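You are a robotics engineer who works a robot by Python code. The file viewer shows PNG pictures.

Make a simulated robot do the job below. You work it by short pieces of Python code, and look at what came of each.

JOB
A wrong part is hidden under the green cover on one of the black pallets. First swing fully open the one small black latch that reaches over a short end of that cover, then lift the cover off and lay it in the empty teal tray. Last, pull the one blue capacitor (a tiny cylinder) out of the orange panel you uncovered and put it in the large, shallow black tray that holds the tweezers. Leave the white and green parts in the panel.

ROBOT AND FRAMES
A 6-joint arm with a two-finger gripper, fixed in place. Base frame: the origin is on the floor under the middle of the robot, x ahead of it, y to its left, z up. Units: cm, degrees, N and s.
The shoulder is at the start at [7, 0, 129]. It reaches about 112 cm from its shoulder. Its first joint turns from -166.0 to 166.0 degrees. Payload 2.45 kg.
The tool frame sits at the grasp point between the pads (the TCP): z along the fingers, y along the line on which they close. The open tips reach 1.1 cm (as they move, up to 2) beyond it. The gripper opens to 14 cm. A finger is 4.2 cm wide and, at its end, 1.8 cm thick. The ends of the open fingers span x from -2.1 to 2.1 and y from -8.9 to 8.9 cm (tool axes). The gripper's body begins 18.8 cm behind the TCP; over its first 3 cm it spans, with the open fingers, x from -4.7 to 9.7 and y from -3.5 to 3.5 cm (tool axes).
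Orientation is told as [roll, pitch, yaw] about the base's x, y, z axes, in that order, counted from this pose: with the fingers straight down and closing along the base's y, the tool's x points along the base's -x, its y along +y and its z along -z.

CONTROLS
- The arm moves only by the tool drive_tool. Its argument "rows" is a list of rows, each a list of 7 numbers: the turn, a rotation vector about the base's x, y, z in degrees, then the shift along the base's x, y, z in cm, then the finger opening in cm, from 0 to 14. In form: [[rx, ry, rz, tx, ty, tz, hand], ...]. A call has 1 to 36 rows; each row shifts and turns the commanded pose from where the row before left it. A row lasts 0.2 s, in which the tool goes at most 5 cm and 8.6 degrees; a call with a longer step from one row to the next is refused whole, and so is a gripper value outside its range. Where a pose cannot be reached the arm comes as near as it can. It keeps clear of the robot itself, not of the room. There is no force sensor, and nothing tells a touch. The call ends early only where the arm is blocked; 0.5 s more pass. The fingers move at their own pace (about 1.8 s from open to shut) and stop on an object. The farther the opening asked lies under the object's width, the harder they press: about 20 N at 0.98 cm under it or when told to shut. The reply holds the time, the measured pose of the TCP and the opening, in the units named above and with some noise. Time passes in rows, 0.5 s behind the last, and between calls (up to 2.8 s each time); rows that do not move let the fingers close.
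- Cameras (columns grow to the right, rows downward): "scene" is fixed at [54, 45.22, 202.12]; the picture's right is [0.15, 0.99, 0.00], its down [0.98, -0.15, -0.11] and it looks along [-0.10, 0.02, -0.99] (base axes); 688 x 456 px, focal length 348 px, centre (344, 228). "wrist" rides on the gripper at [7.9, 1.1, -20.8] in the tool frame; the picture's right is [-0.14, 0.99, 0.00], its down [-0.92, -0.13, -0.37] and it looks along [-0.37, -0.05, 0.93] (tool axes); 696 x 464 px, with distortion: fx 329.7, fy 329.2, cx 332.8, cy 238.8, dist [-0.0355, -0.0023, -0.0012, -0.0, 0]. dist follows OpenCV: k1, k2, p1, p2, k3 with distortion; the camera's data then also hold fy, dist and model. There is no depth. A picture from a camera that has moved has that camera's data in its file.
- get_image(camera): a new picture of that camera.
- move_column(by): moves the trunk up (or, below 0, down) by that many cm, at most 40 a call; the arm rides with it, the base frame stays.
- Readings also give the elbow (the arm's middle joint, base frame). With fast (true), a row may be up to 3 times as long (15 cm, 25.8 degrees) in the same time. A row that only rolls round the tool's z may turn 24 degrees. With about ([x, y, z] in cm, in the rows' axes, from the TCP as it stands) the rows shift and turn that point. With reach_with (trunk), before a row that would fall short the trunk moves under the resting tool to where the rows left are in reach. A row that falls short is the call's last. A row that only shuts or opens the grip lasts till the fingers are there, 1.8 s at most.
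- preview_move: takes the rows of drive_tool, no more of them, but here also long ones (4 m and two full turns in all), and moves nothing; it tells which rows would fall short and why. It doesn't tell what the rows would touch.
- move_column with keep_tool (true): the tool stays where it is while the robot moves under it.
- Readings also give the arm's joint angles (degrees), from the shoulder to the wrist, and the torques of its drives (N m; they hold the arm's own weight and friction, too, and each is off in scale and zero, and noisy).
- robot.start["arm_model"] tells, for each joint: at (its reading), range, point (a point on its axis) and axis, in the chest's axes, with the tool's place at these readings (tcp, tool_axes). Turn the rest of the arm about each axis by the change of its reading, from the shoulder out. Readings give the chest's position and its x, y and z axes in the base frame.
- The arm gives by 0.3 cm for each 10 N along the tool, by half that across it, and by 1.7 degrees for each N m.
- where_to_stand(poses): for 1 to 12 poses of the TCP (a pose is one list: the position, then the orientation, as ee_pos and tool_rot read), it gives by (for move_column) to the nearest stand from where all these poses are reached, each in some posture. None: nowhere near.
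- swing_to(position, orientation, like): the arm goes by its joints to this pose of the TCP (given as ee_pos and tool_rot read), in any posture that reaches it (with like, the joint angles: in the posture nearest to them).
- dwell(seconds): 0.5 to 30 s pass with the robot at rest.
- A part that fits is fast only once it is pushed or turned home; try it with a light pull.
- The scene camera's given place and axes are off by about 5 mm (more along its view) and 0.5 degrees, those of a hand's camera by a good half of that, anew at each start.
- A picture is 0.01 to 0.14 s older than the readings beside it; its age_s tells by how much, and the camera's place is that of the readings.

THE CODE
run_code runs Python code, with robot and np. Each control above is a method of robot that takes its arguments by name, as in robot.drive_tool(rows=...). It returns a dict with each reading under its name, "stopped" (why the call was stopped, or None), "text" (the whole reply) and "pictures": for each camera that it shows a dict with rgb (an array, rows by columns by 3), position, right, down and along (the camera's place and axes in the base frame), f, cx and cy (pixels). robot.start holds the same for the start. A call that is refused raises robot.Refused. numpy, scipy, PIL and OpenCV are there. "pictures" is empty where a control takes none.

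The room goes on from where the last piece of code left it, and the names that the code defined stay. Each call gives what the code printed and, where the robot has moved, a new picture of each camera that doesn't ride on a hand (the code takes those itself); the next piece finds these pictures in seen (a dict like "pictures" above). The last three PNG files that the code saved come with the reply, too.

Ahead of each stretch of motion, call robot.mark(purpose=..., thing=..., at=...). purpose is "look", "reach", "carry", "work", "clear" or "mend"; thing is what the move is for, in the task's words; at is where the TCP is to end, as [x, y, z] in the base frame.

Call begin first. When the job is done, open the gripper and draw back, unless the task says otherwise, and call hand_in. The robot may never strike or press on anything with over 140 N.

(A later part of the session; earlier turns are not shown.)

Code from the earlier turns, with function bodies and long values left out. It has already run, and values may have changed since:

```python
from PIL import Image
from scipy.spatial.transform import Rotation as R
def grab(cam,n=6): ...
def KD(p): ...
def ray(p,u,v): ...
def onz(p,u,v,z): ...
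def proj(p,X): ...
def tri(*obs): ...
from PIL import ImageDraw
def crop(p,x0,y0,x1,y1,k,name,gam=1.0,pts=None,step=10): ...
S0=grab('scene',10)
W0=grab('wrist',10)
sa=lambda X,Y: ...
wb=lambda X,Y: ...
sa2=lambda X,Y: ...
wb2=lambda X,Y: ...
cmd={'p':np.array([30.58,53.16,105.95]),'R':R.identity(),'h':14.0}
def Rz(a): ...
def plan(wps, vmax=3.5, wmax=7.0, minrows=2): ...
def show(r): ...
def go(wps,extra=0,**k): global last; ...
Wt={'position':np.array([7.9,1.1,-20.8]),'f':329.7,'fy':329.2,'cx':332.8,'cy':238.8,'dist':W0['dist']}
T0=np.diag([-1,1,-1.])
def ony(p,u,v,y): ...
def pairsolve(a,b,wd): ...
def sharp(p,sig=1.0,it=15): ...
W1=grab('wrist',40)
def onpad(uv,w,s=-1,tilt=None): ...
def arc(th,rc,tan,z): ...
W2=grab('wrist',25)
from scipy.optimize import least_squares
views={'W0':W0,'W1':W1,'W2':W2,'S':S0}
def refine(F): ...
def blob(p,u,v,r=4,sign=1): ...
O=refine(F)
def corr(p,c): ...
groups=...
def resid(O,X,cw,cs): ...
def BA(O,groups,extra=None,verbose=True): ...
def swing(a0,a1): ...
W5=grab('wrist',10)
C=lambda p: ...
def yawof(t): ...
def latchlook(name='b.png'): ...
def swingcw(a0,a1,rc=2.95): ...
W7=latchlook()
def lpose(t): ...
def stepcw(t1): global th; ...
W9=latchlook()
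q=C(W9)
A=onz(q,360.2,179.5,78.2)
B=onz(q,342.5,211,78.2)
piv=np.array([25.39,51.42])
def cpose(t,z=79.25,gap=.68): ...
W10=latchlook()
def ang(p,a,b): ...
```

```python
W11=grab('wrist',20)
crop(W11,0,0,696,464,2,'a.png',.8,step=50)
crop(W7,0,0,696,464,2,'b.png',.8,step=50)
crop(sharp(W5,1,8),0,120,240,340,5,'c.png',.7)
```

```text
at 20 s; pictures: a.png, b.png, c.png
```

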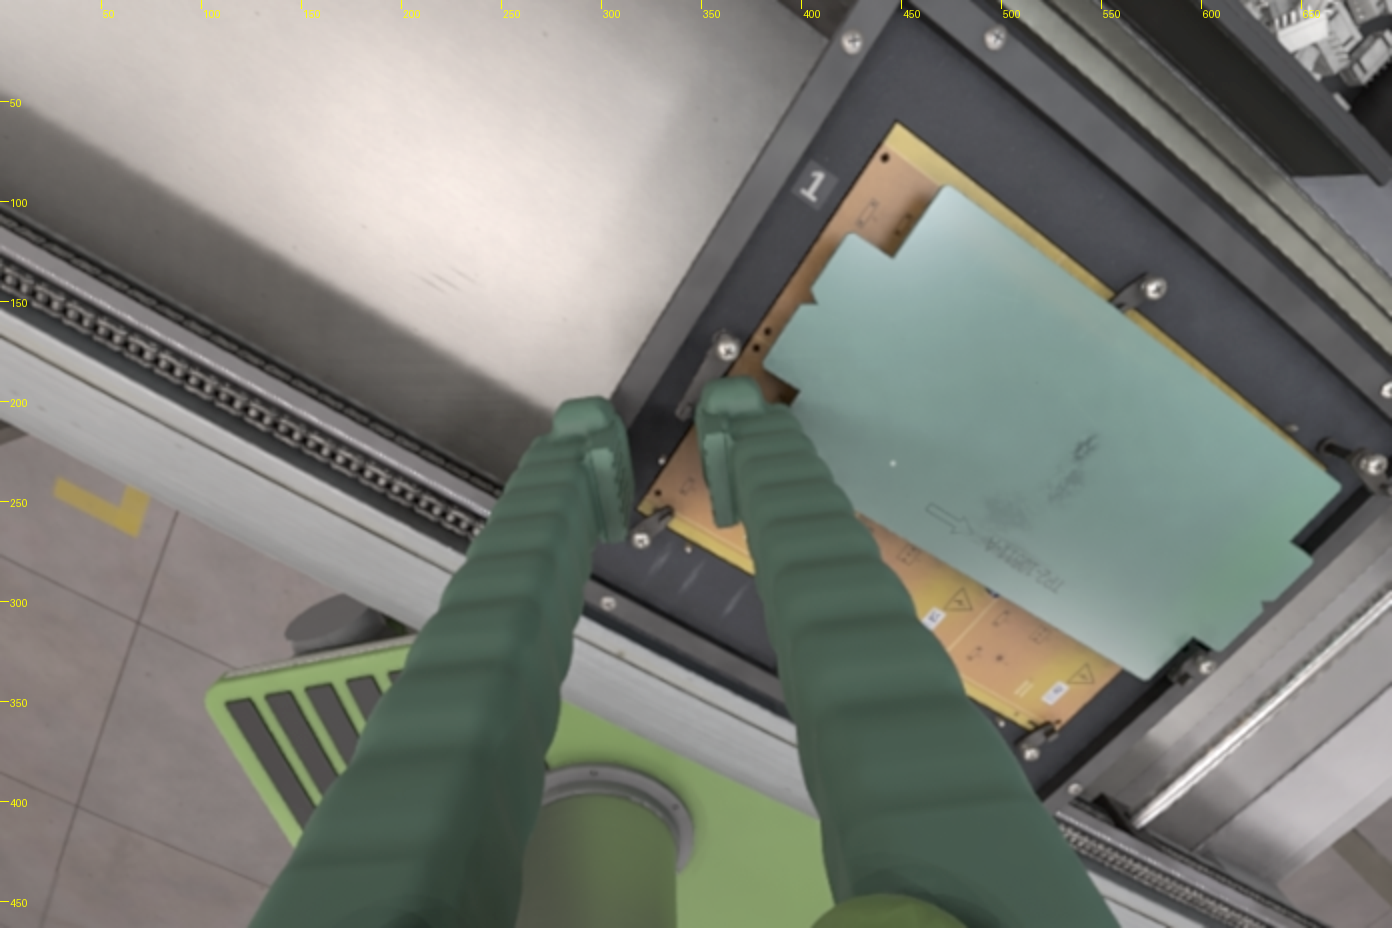

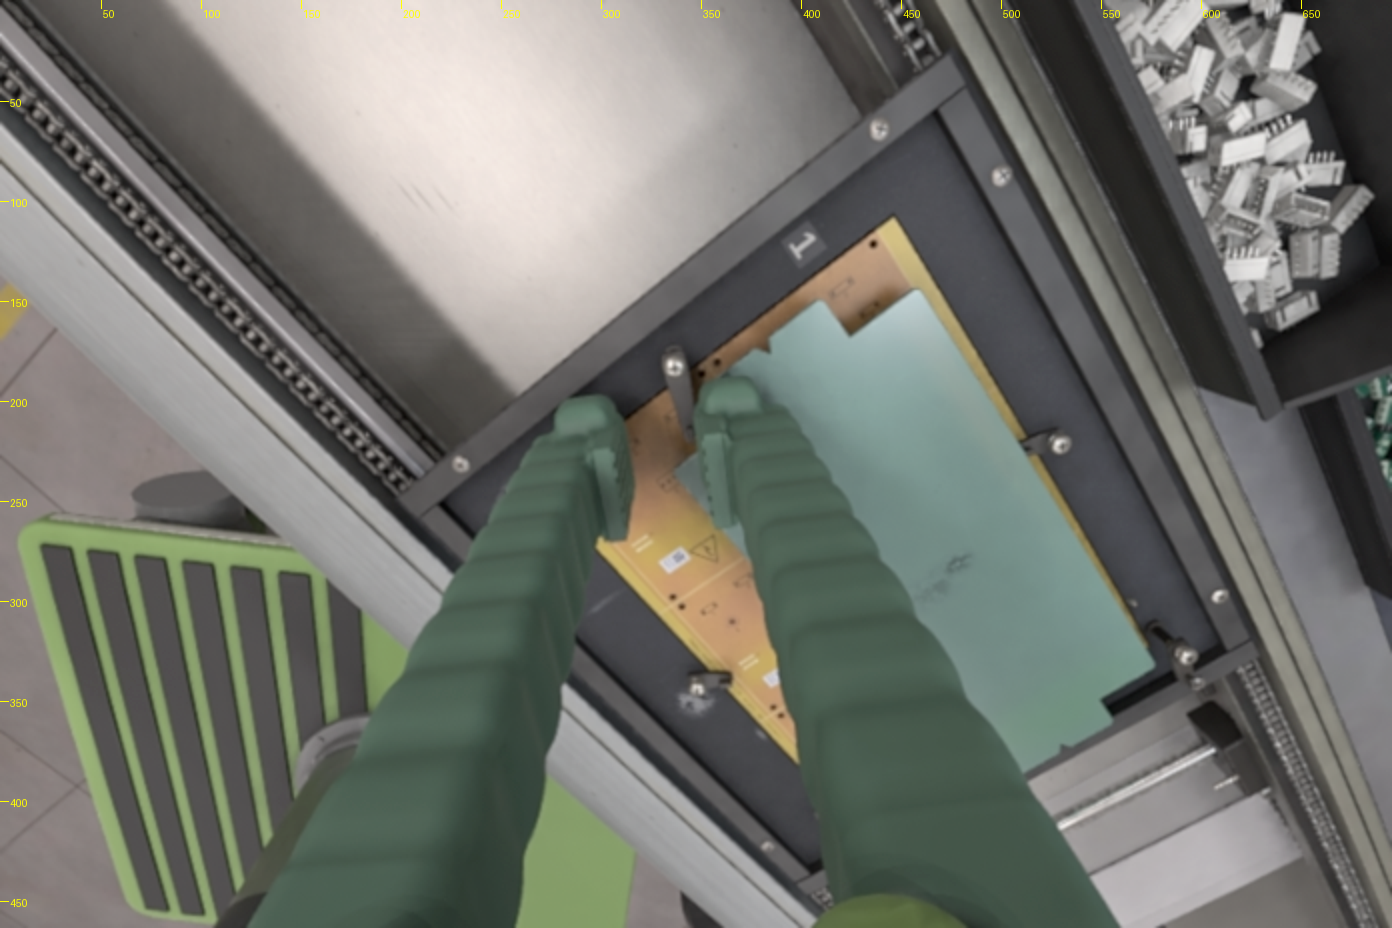

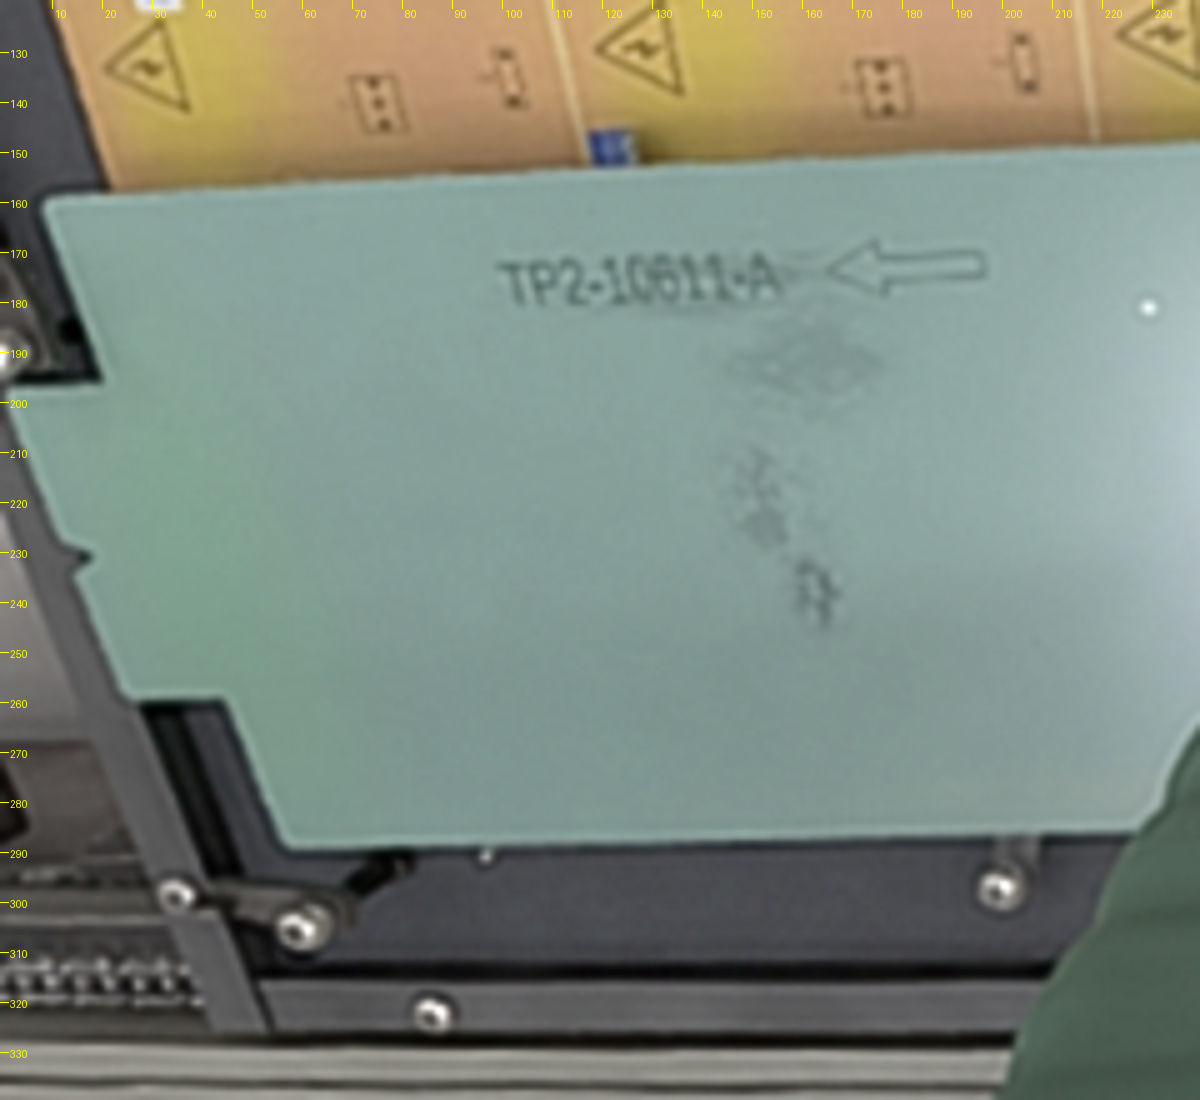

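```python
views.update(W5=W5,W7=W7,W11=W11)
F2={'W5':{'pivot':(337.5,185.7,0,1),'scrA':(364.5,41.5,6,1),'scrC':(360.5,297,6,1),'scrD':(317.5,322,6,1),'scrE':(86.2,322.4,5,1),'scrF':(34.7,298.4,0,1),'l1':(311.5,55,7,1),'l2':(146.5,60.5,7,1),'l4':(199.6,297.2,6,1),'l5':(60.5,305,0,1),'h1':(318,86,3,-1),'h2':(290,106,3,-1),'h3':(323.3,273,3,-1),'dot':(229.3,181,3,1),'cv5':(44.5,259.3,0,1),'cv7':(56.5,289.8,0,1),'cv1':(292.7,185,0,1),'cv8':(7.7,159.2,0,1),'cv0':(290,146.3,0,1),'cv9':(20.3,196.3,0,1),'nt2':(18.5,231,0,1)},
'W7':{'pivot':(336.8,183.1,0,1),'scrA':(230,232,5,1),'scrC':(439,64.5,6,1),'scrD':(500.5,87.5,6,1),'scrE':(609.5,298,5,1),'l4':(530,222,6,1),'l5':(593,328,0,1),'h3':(436.5,121.5,3,-1),'h4':(336,298,2.5,-1),'h5':(366,310.5,3,-1),'notch':(385.2,176.5,0,1),'cv0':(336.3,234.5,0,1),'cv3':(458.5,143.5,0,1),'cv2':(424.8,167.5,0,1)},
'W11':{'pivot':(363.5,174.8,0,1),'scrB':(304,301.5,5,1),'scrC':(425.7,20.5,6,1),'scrD':(497,19,6,1),'l1':(320,269.8,6,1),'l4':(576.5,143.5,6,1),'l5':(686,232.3,0,1),'h1':(328.5,246,3,-1),'h3':(442,78.5,3,-1),'dot':(446.2,231.3,3,1),'notch':(409,151.5,0,1),'cv7':(670.7,242.7,0,1),'cv5':(646,270.5,0,1),'cv8':(573,340.3,0,1),'cv9':(596,318.7,0,1),'cv3':(471.7,91.5,0,1),'cv2':(446.5,128.8,0,1),'nt2':(631,301,0,1),'scrG':(537.5,394.5,4,1)}}
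O2={k:dict(v) for k,v in O.items()}
for v,d in F2.items():
    for k,t in d.items():
        uv=np.array(t[:2],float)
        if t[2]>0:
            b=np.array(blob(views[v],*t)); uv=b if np.linalg.norm(b-uv)<1.2 else uv
        O2.setdefault(k,{})[v]=(uv,.3 if t[2]>0 else .6)
groups2=[list(g) for g in groups]; groups2[2]+=['cv8','cv0','cv9','nt2','cv3','cv2']
late=['W5','W7','W11']
def BA2(O,groups,late,verbose=True):
    ks=list(O); s0=np.array([-1.,1.05])
    def sh(v,p,s):
        if v not in late: return p
        q=dict(p); q['position']=p['position']-np.r_[s,0]; return q
    X0=np.array([tri(*[(sh(v,views[v],s0),*O[k][v][0]) for v in O[k]])[0] for k in ks])
    wv=[v for v in views if v[0]!='S']; n0=14+6*len(wv)
    def cams(x): return {v:sh(v,corr(p,x[6:12] if v[0]=='S' else x[:6]+x[14+6*wv.index(v):20+6*wv.index(v)]),x[12:14]) for v,p in views.items()}
    def res(x):
        V=cams(x); X=x[n0:].reshape(-1,3); r=[]
        for v in V:
            idx=[i for i,k in enumerate(ks) if v in O[k]]
            if not idx: continue
            pr=proj(V[v],X[idx]); r+=[((pr[j]-O[ks[i]][v][0])/O[ks[i]][v][1]/.7) for j,i in enumerate(idx)]
        r+=[x[:3]/.2,x[3:6]/.2,x[6:9]/.35,x[9:12]/.5,[(x[12]+x[13])/.1],(x[14:n0].reshape(-1,6)/np.array([.08,.08,.08,.05,.05,.05])).ravel()]
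        for g in groups:
            z=X[[ks.index(k) for k in g],2]; r.append((z-z.mean())/.03)
        return np.concatenate(r)
    s=least_squares(res,np.r_[np.zeros(12),s0,np.zeros(n0-14),X0.ravel()],loss='soft_l1',max_nfev=40); Cv=np.linalg.inv(s.jac.T@s.jac); sd=np.sqrt(np.diag(Cv))
    X=dict(zip(ks,s.x[n0:].reshape(-1,3)+np.r_[s.x[12:14],0]))
    print('rms',np.sqrt(np.mean(s.fun**2)),'wrist',s.x[:6],sd[:6],'scene',s.x[6:12],'shift',s.x[12:14]); print(s.x[14:n0].reshape(-1,6))
    V=cams(s.x)
    for v in V: V[v]['position']=V[v]['position']+np.r_[s.x[12:14],0]
    for i,k in enumerate(ks): print(k,X[k],sd[n0+3*i:n0+3+3*i],max(np.abs(proj(V[v],X[k])[0]-O[k][v][0]).max() for v in O[k]).round(1))
    return s.x[:6],s.x[6:12],X,V
cw2,cs2,X2,V2=BA2(O2,groups2,late)
```

```text
rms 7.387814319172988 wrist [-0.03 -0.01  0.    0.18  0.12  0.01] [0.07 0.09 0.16 0.07 0.09 0.18] scene [-0.13  0.03  0.06  0.12  0.15  0.14] shift [-1.01  1.07]
[[-0.01  0.02  0.06  0.01  0.   -0.02]
 [-0.11 -0.02  0.05 -0.01 -0.01  0.07]
 [ 0.    0.01 -0.02  0.01  0.02 -0.02]
 [-0.01  0.01 -0.03 -0.01  0.01 -0.02]
 [ 0.09 -0.05 -0.02 -0.21 -0.05 -0.02]
 [ 0.02  0.02 -0.03  0.11  0.02  0.09]]
pivot [25.27 51.36 77.68] [0.06 0.08 0.23] 0.4
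scrA [17.51 46.23 76.23] [0.07 0.08 0.23] 0.3
scrB [18.4  41.68 76.22] [0.07 0.09 0.23] 0.3
scrC [31.   59.71 76.22] [0.06 0.08 0.23] 0.1
scrD [35.47 58.88 76.2 ] [0.07 0.08 0.23] 0.4
scrF [51.48 39.27 76.24] [0.11 0.12 0.23] 0.9
scrE [50.45 43.94 76.22] [0.1  0.11 0.23] 0.2
scrG [36.36 26.36 76.23] [1.01 0.26 0.23] 17.7
l1 [20.47 44.3  76.28] [0.07 0.08 0.23] 0.2
l2 [28.25 36.52 76.26] [0.08 0.09 0.23] 0.3
l4 [40.7  49.89 76.26] [0.08 0.09 0.23] 0.2
l5 [48.75 41.65 77.68] [0.1  0.11 0.23] 0.6
h1 [21.49 45.82 75.41] [0.07 0.08 0.23] 0.3
h2 [23.85 45.31 75.41] [0.06 0.08 0.23] 0.4
h3 [31.89 56.21 75.42] [0.06 0.08 0.23] 0.5
h4 [26.59 40.75 75.42] [0.07 0.09 0.23] 0.1
h5 [29.39 39.78 75.41] [0.07 0.09 0.23] 0.1
h6 [32.12 35.23 75.42] [0.09 0.1  0.23] 0.1
pin1 [22.06 47.15 75.28] [0.07 0.14 0.59] 1.8
pin2 [22.23 43.08 75.55] [0.07 0.11 0.31] 0.2
dot [30.6  45.64 76.92] [0.07 0.08 0.23] 0.3
notch [28.67 52.08 76.91] [0.06 0.08 0.23] 0.4
knob [27.75 50.94 77.82] [0.09 0.08 0.34] 0.3
cv4 [30.02 54.25 76.91] [0.07 0.08 0.23] 0.3
cv5 [46.57 38.4  76.89] [0.11 0.11 0.23] 0.8
cv7 [48.47 40.51 76.9 ] [0.11 0.11 0.23] 0.7
cv1 [27.59 49.2  76.91] [0.06 0.08 0.23] 0.9
cv8 [40.82 32.6  76.91] [0.11 0.11 0.23] 0.2
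cv0 [25.74 47.22 76.9 ] [0.07 0.08 0.23] 0.6
cv9 [42.75 34.56 76.92] [0.11 0.12 0.23] 0.7
nt2 [45.68 35.69 76.91] [0.11 0.12 0.23] 0.7
cv3 [33.29 54.99 76.91] [0.08 0.08 0.23] 0.5
cv2 [31.37 53.04 76.91] [0.07 0.08 0.23] 0.4
at 20 s; pictures: none, as the robot has not moved
```

```python
cw=cw2; cs=cs2
cc=np.mean([X2[k][:2] for k in ('cv0','cv3','cv7','cv8')],0); ax=(X2['cv8']-X2['cv0']+X2['cv7']-X2['cv3'])[:2]; ax/=np.linalg.norm(ax); bx=np.array([-ax[1],ax[0]])
ab=lambda P:np.array([(P[:2]-cc)@ax,(P[:2]-cc)@bx,P[2]])
print(cc,np.degrees(np.arctan2(ax[1],ax[0])))
for k in ('cv0','cv3','cv7','cv8','l4','l5','l2','pivot','scrE','scrB'): print(k,ab(X2[k]))
for z in (75.45,76,76.5): print(z,ab(onz(V2['W5'],122,146,z)),ab(onz(V2['W2'],217,305,z)),ab(onz(V2['W11'],496,297,z)))
crop(sharp(W2,1,8),195,285,240,325,14,'a.png',.7)
crop(W5,100,130,145,170,14,'b.png',.7)
# teal tray with refined cameras
q0=corr(W0,cw); qs=corr(S0,cs)
print(tri((qs,307,325.3),(q0,242,394)), tri((qs,370.3,377),(q0,351.5,454.5)))
for z in (75,75.5,76): print(z,onz(q0,244.5,387.5,z))
```

```text
[37.08 43.83] -43.88562215890426
cv0 [-10.52  -5.42  76.9 ]
cv3 [-10.47   5.42  76.91]
cv7 [10.51  5.5  76.9 ]
cv8 [10.48 -5.5  76.91]
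l4 [-1.59  6.88 76.26]
l5 [ 9.92  6.52 77.68]
l2 [ -1.3  -11.39  76.26]
pivot [-13.73  -2.76  77.68]
scrE [ 9.56  9.35 76.22]
scrB [-11.97 -14.5   76.22]
75.45 [ 2.34 -5.87 75.45] [ 2.33 -5.74 75.45] [ 2.52 -5.99 75.45]
76 [ 1.99 -5.91 76.  ] [ 1.9  -5.72 76.  ] [ 2.06 -5.86 76.  ]
76.5 [ 1.67 -5.95 76.5 ] [ 1.52 -5.7  76.5 ] [ 1.66 -5.74 76.5 ]
(array([73.03, 29.33, 77.74]), [0.19, 0.19]) (array([93.35, 48.72, 78.19]), [0.12, 0.12])
75 [74.03 28.72 75.  ]
75.5 [73.54 28.97 75.5 ]
76 [73.04 29.22 76.  ]
at 20 s; pictures: a.png, b.png
```

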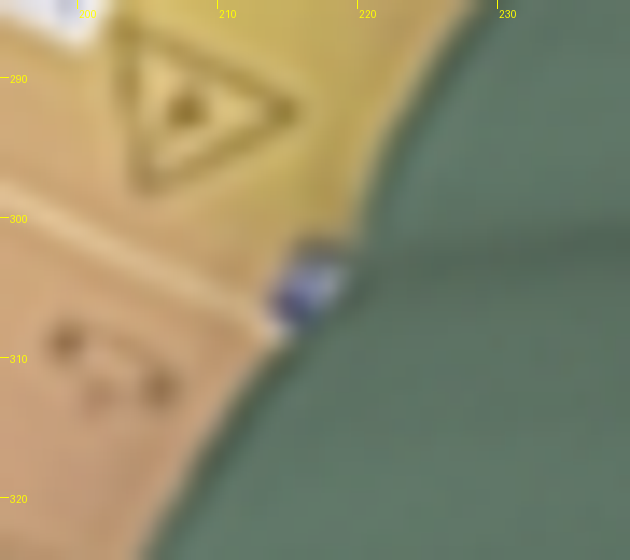

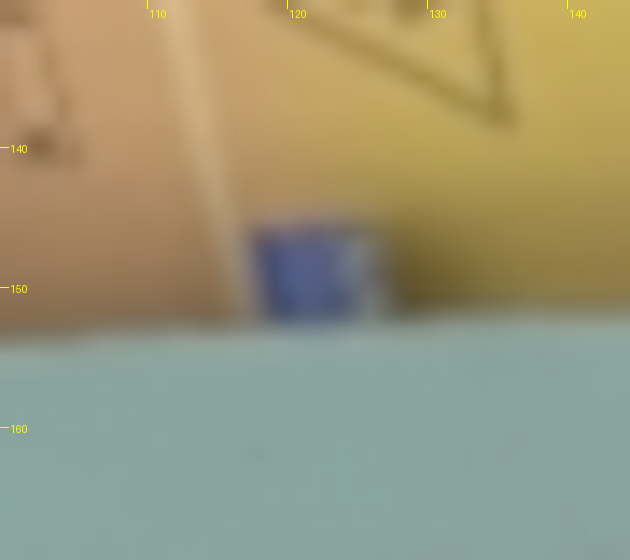

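```python
ga=-3.8; gp=cc+ga*ax; yawc=-43.9
robot.mark(purpose='clear',thing='small black latch',at=[23.0,47.7,81.5])
rows1,st=plan([([22.7,47.95,79.5],Rz(-95),2.4),([23.4,47.6,81.6],Rz(-92),2.4)],vmax=1.6,minrows=2)
last=robot.drive_tool(rows=rows1); cmd.update(p=st[0],R=st[1],h=st[2]); show(last)
robot.mark(purpose='reach',thing='green cover',at=[float(gp[0]),float(gp[1]),78.25])
go([([28,47,83.0],Rz(-70),12.6),([gp[0],gp[1],81.5],Rz(yawc),12.6)],vmax=2.5,wmax=7.5)
W12=grab('wrist',12)
def fingerpts(w,z=1.3):
    return [cmd['p']+cmd['R'].as_matrix()@T0@np.array([x,y,z]) for x in (-1.3,1.3) for y in (-w/2,w/2)]
pts=proj(C(W12),[X2[k] for k in ('cv0','cv3','cv7','cv8','l4','pivot','dot')]+[np.r_[cc+(ga+x)*ax+y*bx,76.9] for x in (-1.5,1.5) for y in (-5.45,5.45)])
crop(W12,150,50,520,420,3,'a.png',.8,pts=pts,step=20)
```

```text
t 20.8 pos [23.39, 47.6, 81.47] rot [0.0, 0.1, -92.2] grip 2.35 stop None
  cmd [23.4 47.6 81.6] [  0.   0. -92.] q [-71.1, 55.0, 0.0, 110.0, 0.0, 14.9, 163.3] tau [-0.82, -29.8, -1.07, -4.84, -0.12, 0.2, 0.12]
t 22.8 pos [34.27, 46.25, 81.56] rot [0.1, -0.1, -43.6] grip 12.61 stop None
  cmd [34.34 46.46 81.5 ] [  0.    0.  -43.9] q [-59.5, 56.9, 0.0, 103.4, -0.2, 19.7, 103.4] tau [-1.05, -30.92, -0.93, -5.77, -0.02, 0.16, 0.1]
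at 23 s; pictures: scene, a.png
```

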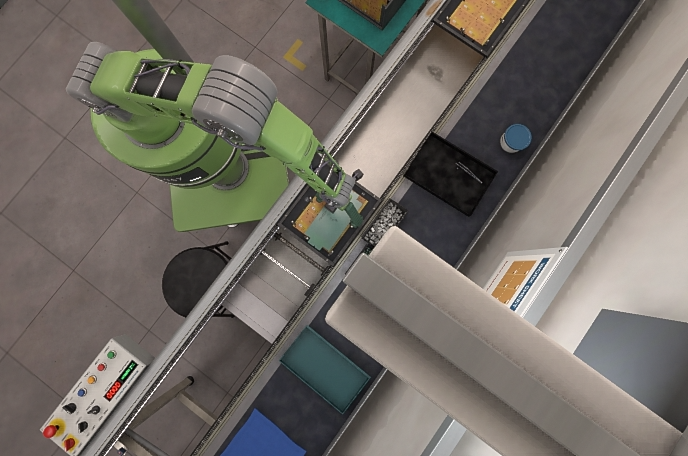

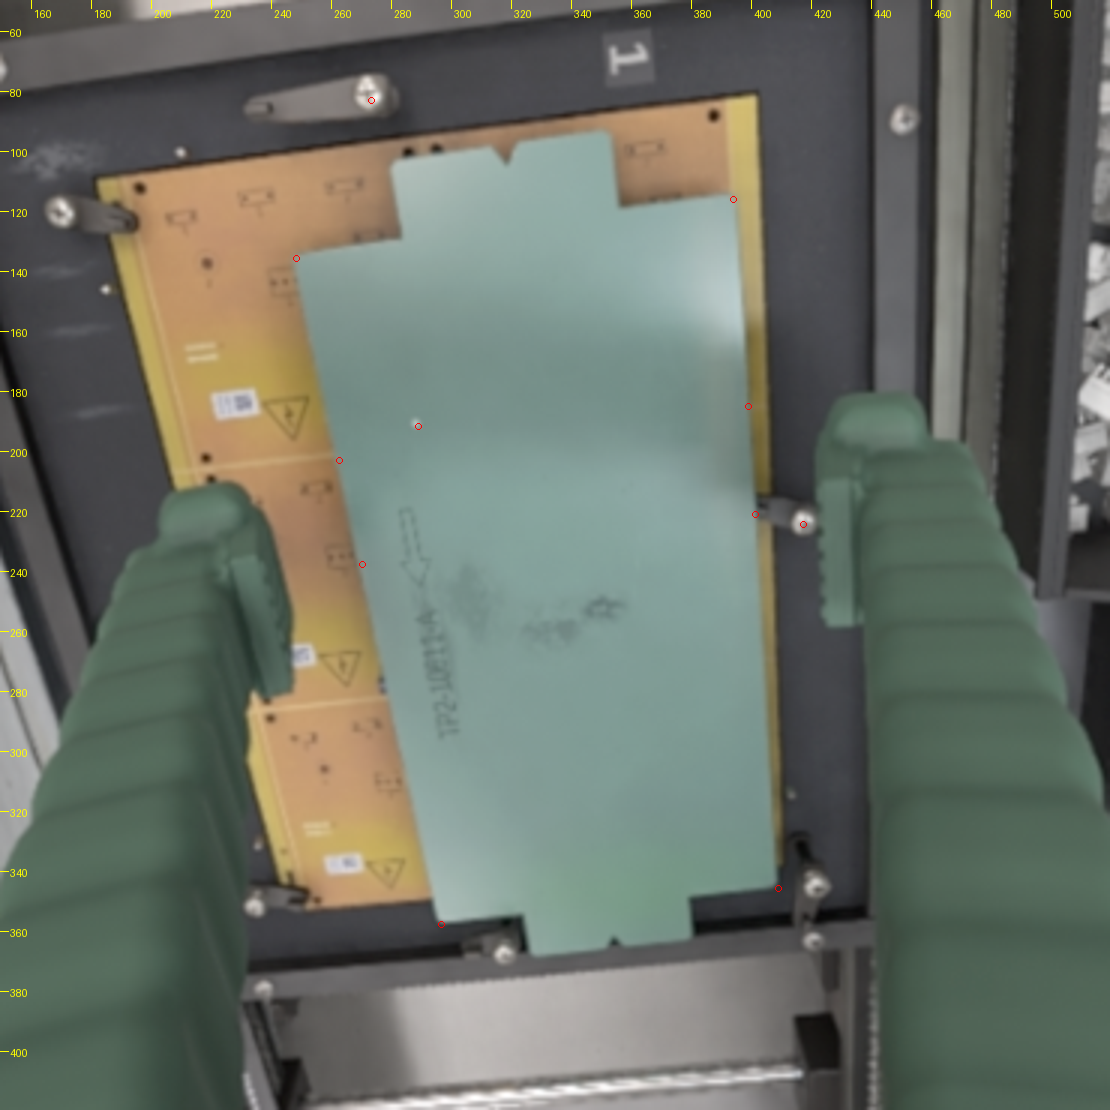

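```python
ga=-4.25; gp=cc+ga*ax+0.05*bx
go([([gp[0],gp[1],78.25],Rz(yawc),12.2)],vmax=1.6)
last=robot.drive_tool(rows=[[0,0,0,0,0,0,9.2]]); cmd['h']=9.2; show(last)
W13=grab('wrist',10)
crop(W13,150,50,520,420,3,'a.png',.8,step=20)
```

```text
t 23.9 pos [34.02, 46.82, 78.2] rot [0.0, -0.1, -43.6] grip 12.2 stop None
  cmd [34.05 46.81 78.25] [  0.    0.  -43.9] q [-60.1, 61.2, 0.0, 100.9, -0.5, 17.9, 104.2] tau [-0.47, -31.76, -0.99, -4.95, 0.04, 0.12, 0.07]
t 24.9 pos [33.98, 46.69, 78.98] rot [0.0, -0.1, -43.6] grip 9.51 stop None
  cmd [34.05 46.81 78.25] [  0.    0.  -43.9] q [-60.1, 60.3, 0.0, 101.1, -0.2, 18.6, 103.8] tau [-0.32, -21.25, -0.9, -3.74, -0.21, -0.84, 0.21]
at 25 s; pictures: scene, a.png
```

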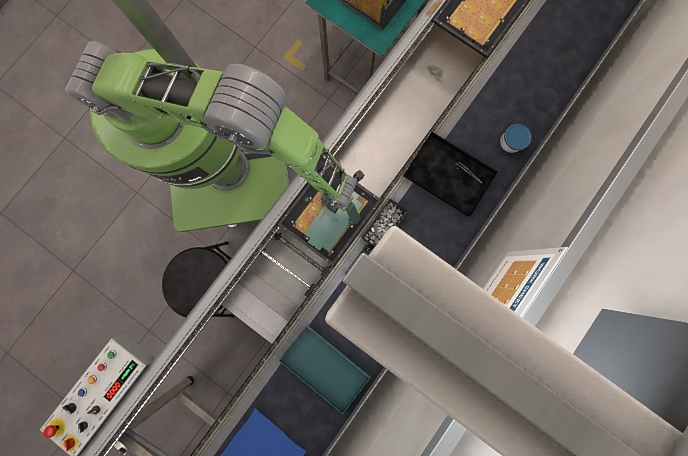

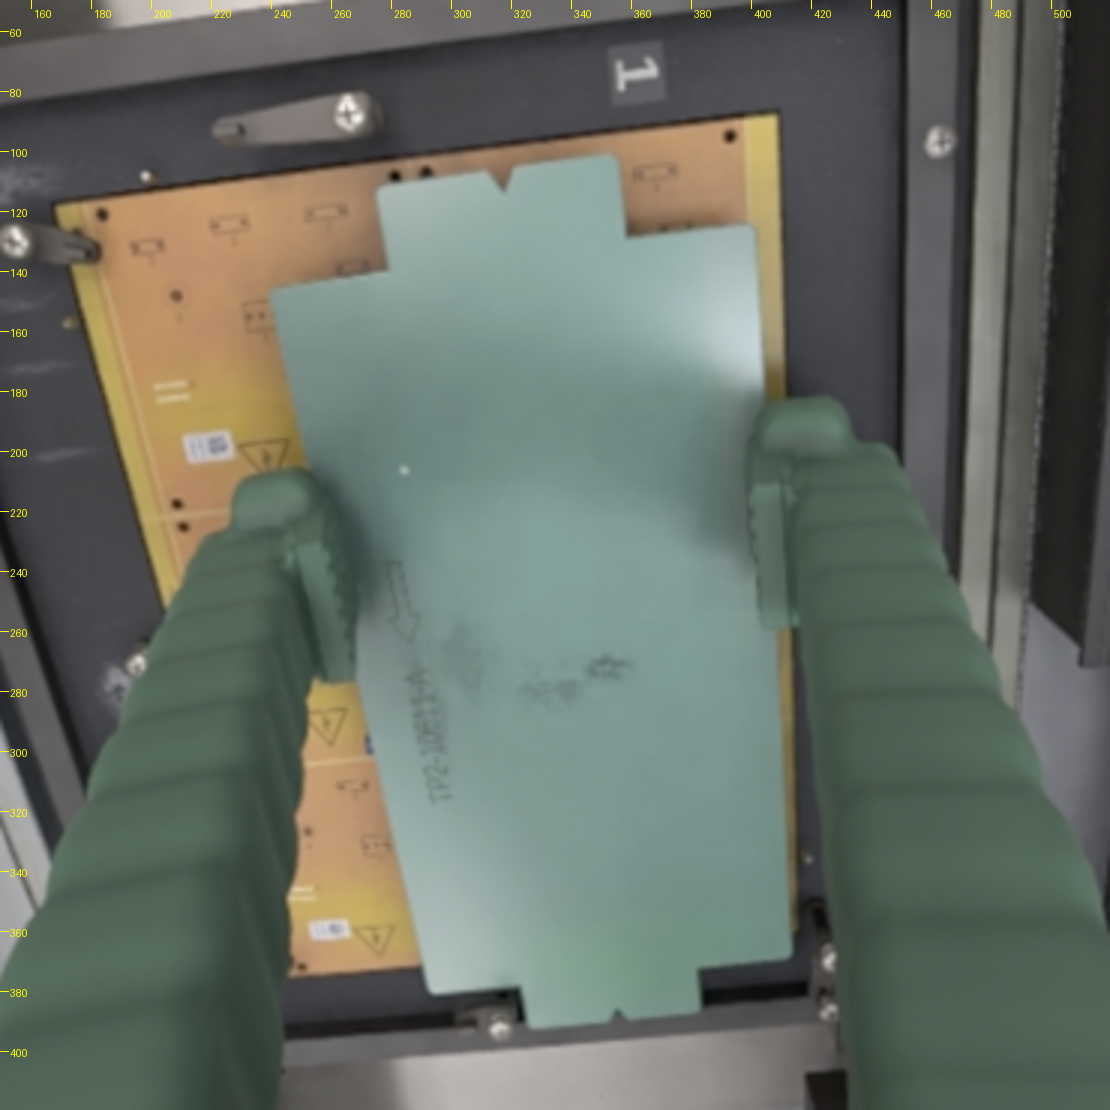

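```python
robot.mark(purpose='mend',thing='green cover',at=[float(gp[0]),float(gp[1]),77.55])
last=robot.drive_tool(rows=[[0,0,0,0,0,.7,9.5],[0,0,0,0,0,.1,12.0],[0,0,0,0,0,0,12.0]]); cmd['p']=cmd['p']+[0,0,.8]; cmd['h']=12.0; show(last)
go([([gp[0],gp[1],77.55],Rz(yawc),12.0)],vmax=1.0)
last=robot.drive_tool(rows=[[0,0,0,0,0,0,10.0]]); cmd['h']=10.0; show(last)
W14=grab('wrist',10)
crop(W14,150,50,520,420,3,'a.png',.8,step=20)
crop(sharp(W14,1,8),205,190,295,300,9,'b.png',.7)
```

```text
t 26.1 pos [33.99, 46.71, 78.94] rot [0.0, -0.1, -43.6] grip 12.0 stop None
  cmd [34.05 46.81 79.05] [  0.    0.  -43.9] q [-60.1, 60.2, 0.0, 101.4, -0.3, 18.5, 103.9] tau [-0.57, -31.0, -1.06, -5.06, -0.1, 0.13, 0.17]
t 27.1 pos [34.23, 46.79, 77.52] rot [0.0, -0.1, -43.6] grip 12.0 stop None
  cmd [34.05 46.81 77.55] [  0.    0.  -43.9] q [-60.0, 62.1, 0.0, 100.3, -0.3, 17.7, 103.8] tau [-0.79, -30.9, -0.96, -5.06, -0.01, 0.08, 0.1]
t 28.0 pos [34.22, 46.79, 77.53] rot [0.0, -0.1, -43.6] grip 11.01 stop None
  cmd [34.05 46.81 77.55] [  0.    0.  -43.9] q [-60.0, 62.1, 0.0, 100.3, -0.3, 17.7, 103.8] tau [-0.55, -31.26, -1.11, -5.46, -0.06, 0.13, 0.07]
at 28 s; pictures: scene, a.png, b.png
```

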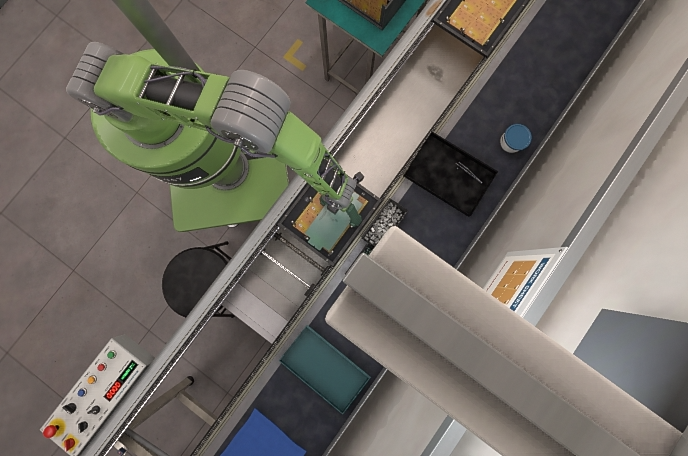

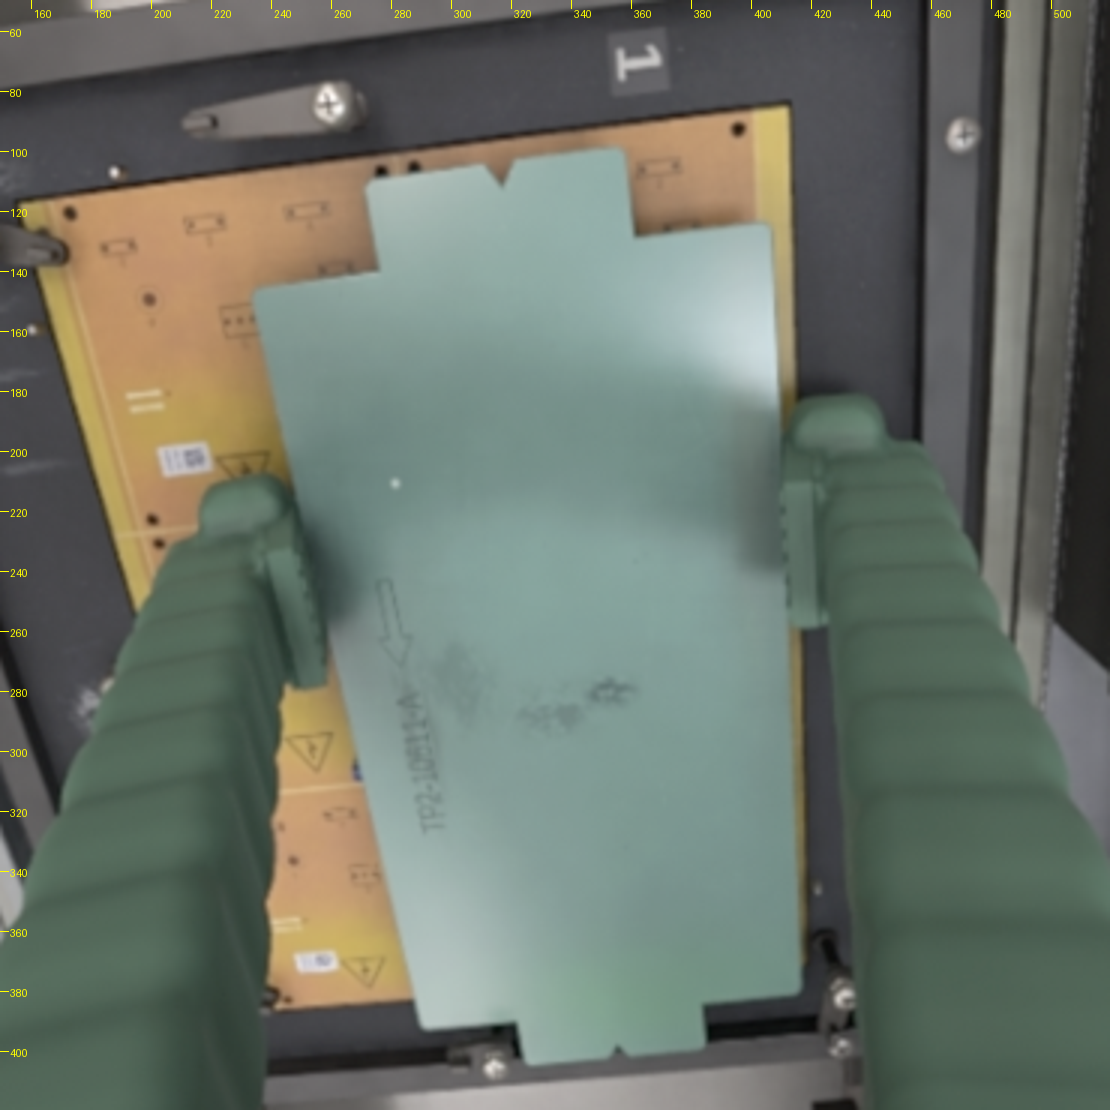

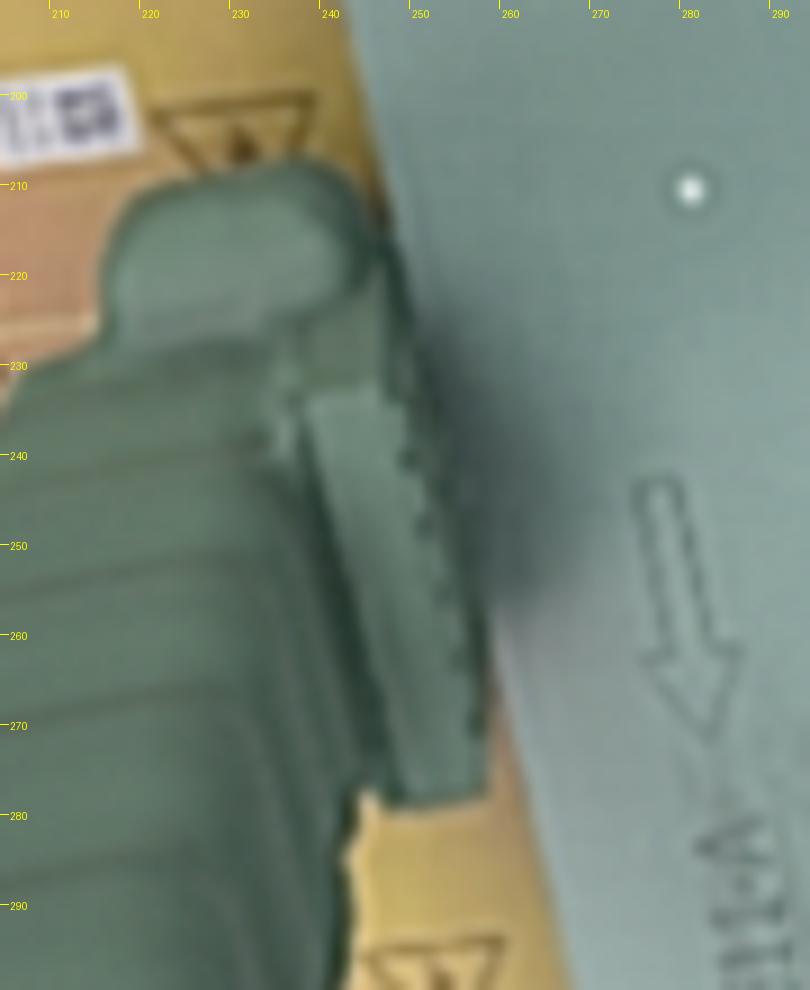

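```python
robot.mark(purpose='carry',thing='green cover',at=[85,31,79])
go([([gp[0],gp[1],79.0],Rz(yawc),10.0),([gp[0],gp[1],85.0],Rz(yawc),10.0)],vmax=1.6)
W15=grab('wrist',10);S15=grab('scene',8)
crop(W15,0,0,696,464,2,'a.png',.8,step=50)
```

```text
t 29.5 pos [34.17, 46.67, 85.03] rot [0.0, 0.0, -43.6] grip 11.01 stop None
  cmd [34.05 46.81 85.  ] [  0.    0.  -43.9] q [-59.9, 52.8, 0.0, 104.6, 0.0, 22.6, 103.5] tau [-0.36, -30.82, -1.09, -6.33, -0.13, 0.22, 0.09]
at 30 s; pictures: scene, a.png
```

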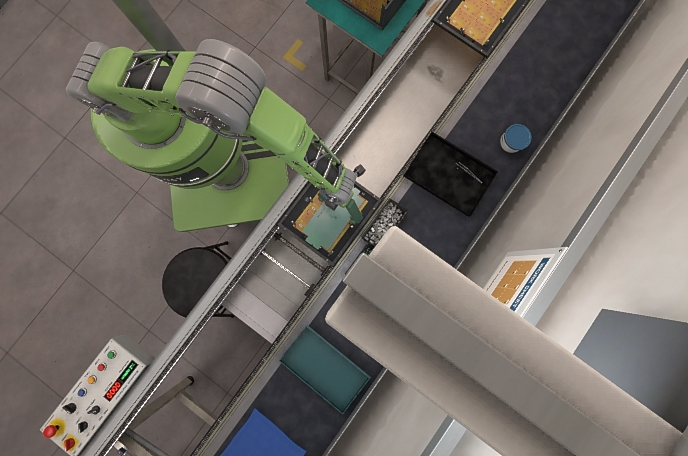

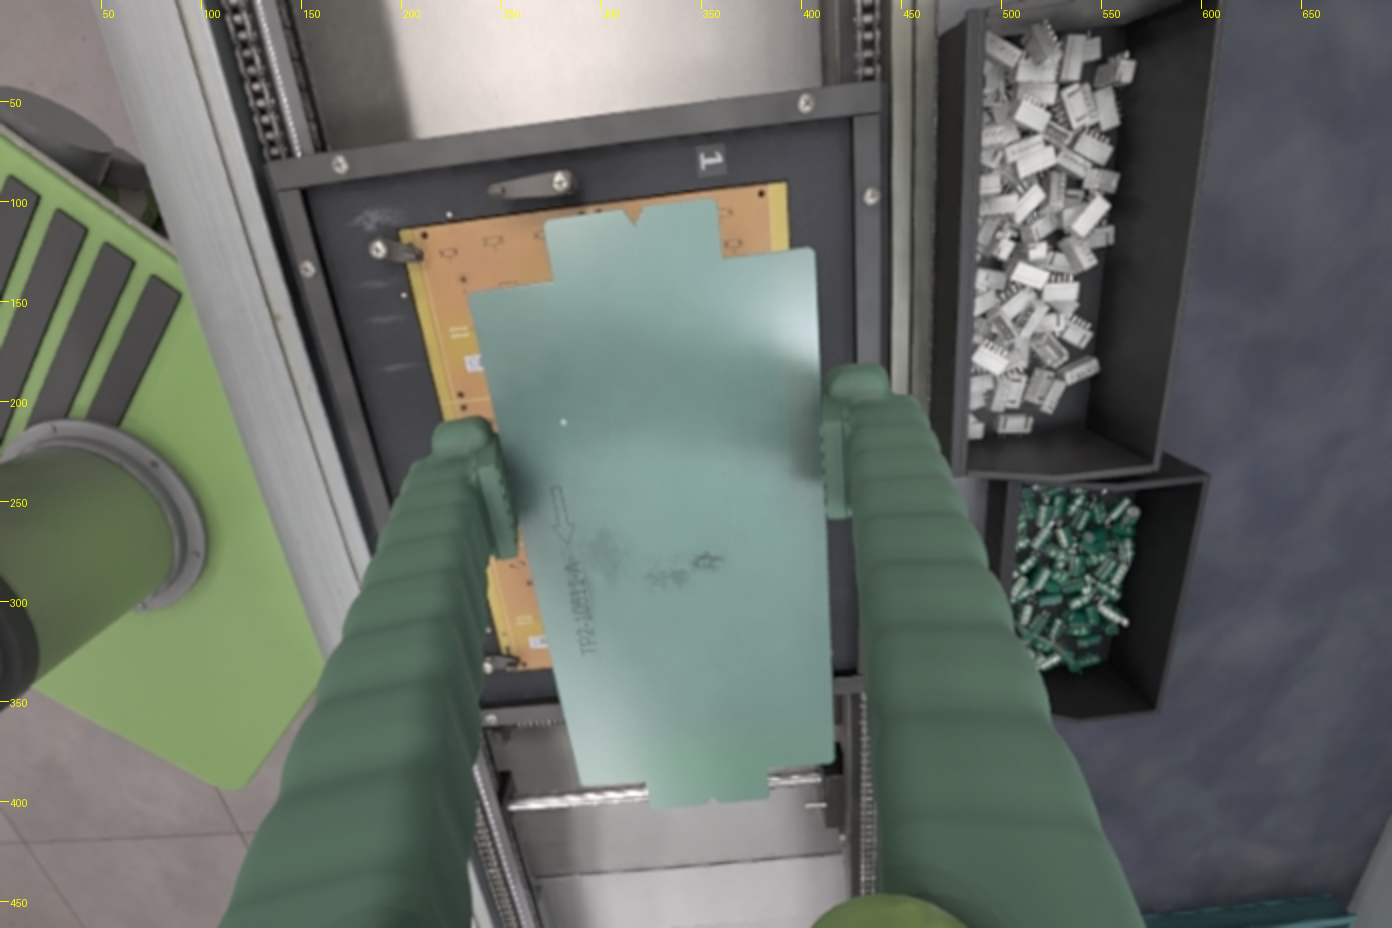

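```python
print('bin corner',tri((C(W15),579.5,234),(C(W1),533,305.5)),tri((C(W15),604.5,237.5),(C(W1),550,311)),tri((C(W15),477,237),(C(W0),342,260.5)))
qs=corr(S0,cs)
tc=np.array([onz(qs,u,v,78) for u,v in [(307,325.3),(370.3,377),(342,414),(278.8,360)]]);print(tc)
tcen=tc.mean(0)[:2]; tax=(tc[1]-tc[0]+tc[2]-tc[3])[:2]; print(np.linalg.norm(tax)/2,np.linalg.norm(tc[3]-tc[0]),np.linalg.norm(tc[2]-tc[1])); tax/=np.linalg.norm(tax); yawt=np.degrees(np.arctan2(tax[1],tax[0])); print(tcen,yawt)
tp=tcen+(ga+.1)*tax
wps=[([42,39.5,89],Rz(-38),10.0),([62,27,90],Rz(5),10.0),([78,27,88],Rz(35),10.0),([tp[0],tp[1],84],Rz(yawt),10.0)]
rows,st=plan(wps,vmax=3.5,wmax=6); print(len(rows)); print(robot.preview_move(rows=rows)['text'])
```

```text
bin corner (array([51.92, 58.52, 80.19]), [0.06, 0.06]) (array([55.37, 60.07, 78.67]), [0.0, 0.0]) (array([45.16, 52.75, 80.09]), [0.0, 0.0])
[[ 73.06  29.54  78.  ]
 [ 93.39  48.61  78.  ]
 [103.89  37.26  78.  ]
 [ 83.18  18.35  78.  ]]
27.955201090840873 15.086150979707256 15.466286360888448
[88.38 33.44] 42.77915804010376
20
would fall short: row 18, 19, 20 (row 18: the arm is stretched; short by 1.1 cm and 1.0 degrees; no clear posture reaches the last pose from here; it does with the tool turned by [20.0, -22.0, 0.0] degrees about the base axes; with reach_with the robot looks for a place from which the rows are in reach)
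at 30 s; pictures: scene
```

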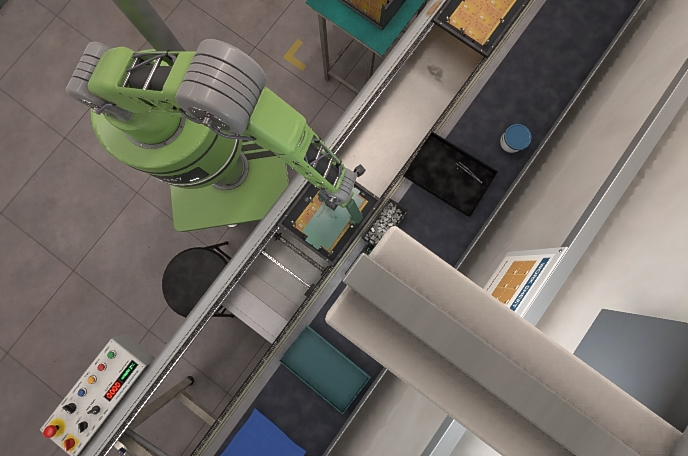

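```python
def camat(p,Rr):
    M=Rr.as_matrix()@T0; q=dict(Wt); q['position']=np.array(p)+M@np.array([7.9,1.28,-20.85])
    for k in ('right','down','along'): q[k]=M@Wt[k]
    return C(q)
im=Image.fromarray(W15['rgb']).resize((1392,928)); d=ImageDraw.Draw(im)
for (p,y),col in zip([([66,22,90],-15),([66,24,91],-25),([70,20,91],-10),([72,24,91],0)],['red','yellow','cyan','magenta']):
    uv=proj(camat(p,Rz(y)),tc)*2; d.line([tuple(x) for x in np.r_[uv,uv[:1]]],fill=col,width=2)
im.save('a.png')
def wristd(p,Rr,sz): 
    w=np.array(p)+Rr.apply([0,0,32.0]); return np.linalg.norm(w-[7,-.1,sz])
tb=np.array([-tax[1],tax[0]])
def Rtray(pitch,roll): return Rz(yawt)*R.from_euler('y',-pitch,degrees=True)*R.from_euler('x',-roll,degrees=True)
for pitch,roll,db in [(7,0,.5),(8,0,.5),(5,8,-1.2),(6,8,-1.2),(7,8,-1.2)]:
    p=np.r_[tcen-4.85*tax+db*tb,78.6]; Rr=Rtray(pitch,roll)
    print(pitch,roll,p,round(wristd(p,Rr,119.1),2),round(wristd(p,Rr,129.1),2),robot.where_to_stand(poses=[[*map(float,p),*map(float,Rr.as_euler('xyz',degrees=True))]])['text'])
```

```text
7 0 [84.48 30.51 78.6 ] 80.17 81.86 by: None
8 0 [84.48 30.51 78.6 ] 79.66 81.38 by: None
5 8 [85.64 29.26 78.6 ] 80.25 81.97 by: None
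6 8 [85.64 29.26 78.6 ] 79.75 81.48 by: None
7 8 [85.64 29.26 78.6 ] 79.24 80.99 by: None
at 30 s; pictures: scene, a.png
```

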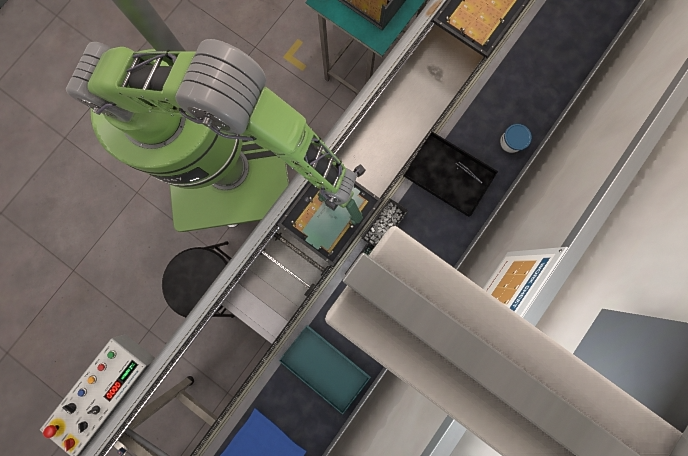

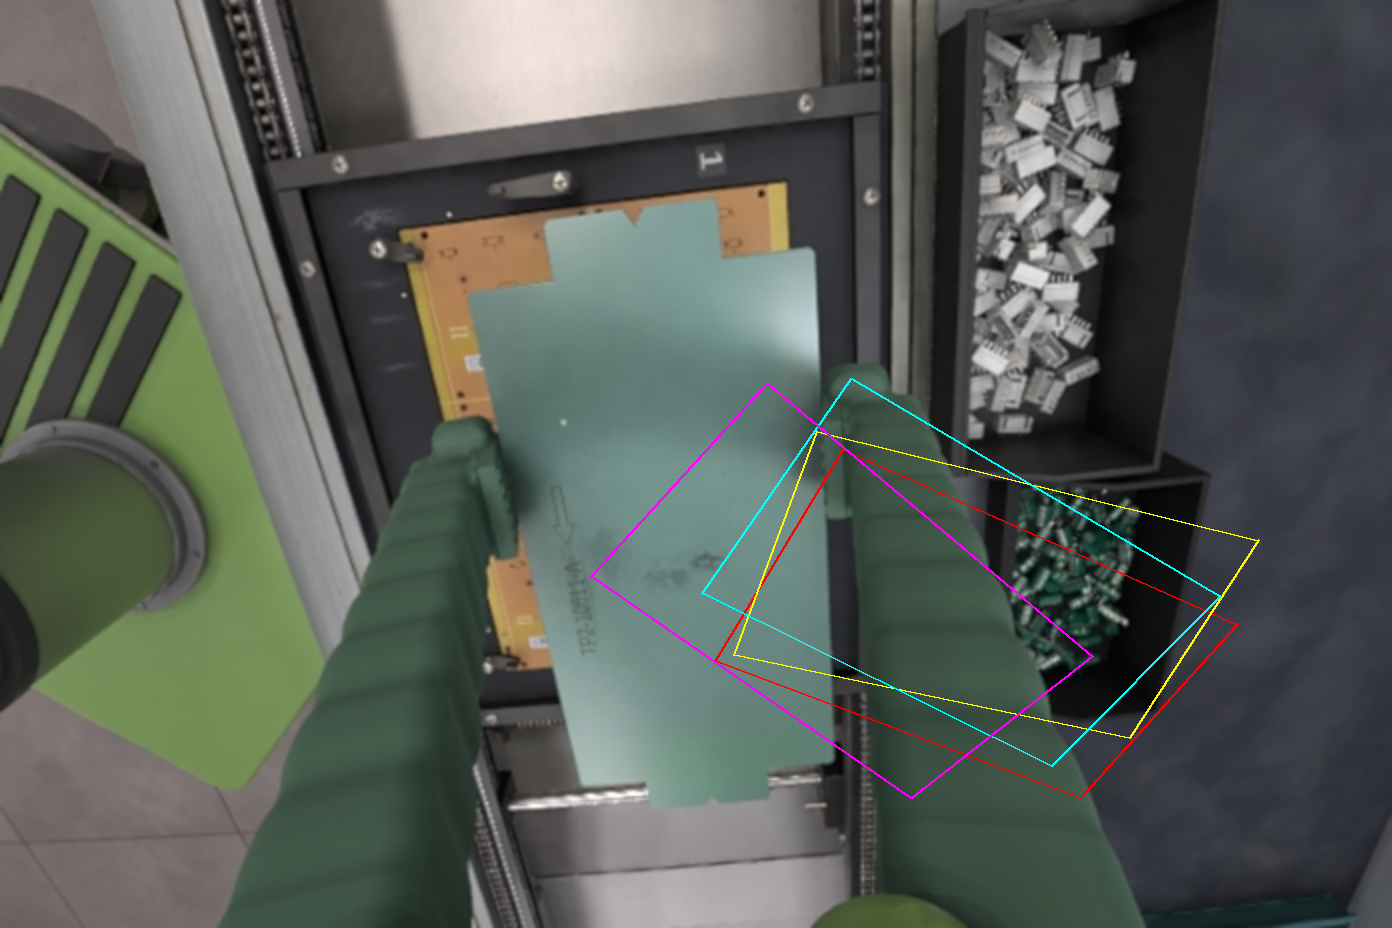

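```python
def prev(p,Rr,via=([66,22,90],0)):
    Rv=Rz(via[1]); r1=[*np.degrees((Rv*cmd['R'].inv()).as_rotvec()),*(np.array(via[0])-cmd['p']),10.]; r2=[*np.degrees((Rr*Rv.inv()).as_rotvec()),*(np.array(p)-via[0]),10.]
    return robot.preview_move(rows=[list(map(float,r1)),list(map(float,r2))])['text']
for pitch,roll,db in [(6,8,-1.2),(8,8,-1.2),(10,8,-1.2),(12,8,-1.2),(15,8,-1.2),(20,8,-1.2)]:
    p=np.r_[tcen-4.85*tax+db*tb,78.6]; Rr=Rtray(pitch,roll)
    print(pitch,roll,round(wristd(p,Rr,119.1),2),robot.where_to_stand(poses=[[*map(float,p),*map(float,Rr.as_euler('xyz',degrees=True))]])['text'].replace('\n',' '),'|',prev(p+[0,0,10],Rr)[:200])
```

```text
6 8 79.75 by: None | every row is in reach
8 8 78.74 by: None | every row is in reach
10 8 77.74 by: None | every row is in reach
12 8 76.76 by: None | every row is in reach
15 8 75.32 by: -10.0 | every row is in reach
20 8 73.02 by: -10.0 | every row is in reach
at 30 s; pictures: scene
```

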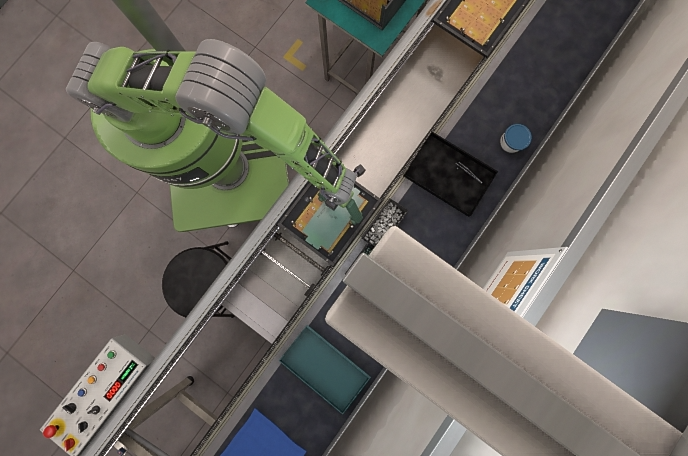

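```python
robot.mark(purpose='carry',thing='green cover',at=[85.6,29.3,78.8])
go([([42,39.5,89],Rz(-40),10.0),([66,22,92],Rz(-18),10.0)],vmax=3.8,wmax=6)
W16=grab('wrist',12);S16=grab('scene',15)
crop(W16,0,0,696,464,2,'a.png',.8,step=50,pts=proj(C(W16),tc))
crop(S16,270,150,390,275,8,'b.png',.8)
```

```text
t 32.5 pos [66.08, 21.89, 92.09] rot [0.0, 0.1, -18.2] grip 11.01 stop None
  cmd [66. 22. 92.] [  0.   0. -18.] q [-20.3, 52.6, 0.0, 87.9, 0.2, 39.6, 38.3] tau [-1.33, -33.89, -0.71, -8.44, -0.09, 0.09, 0.11]
at 33 s; pictures: scene, a.png, b.png
```

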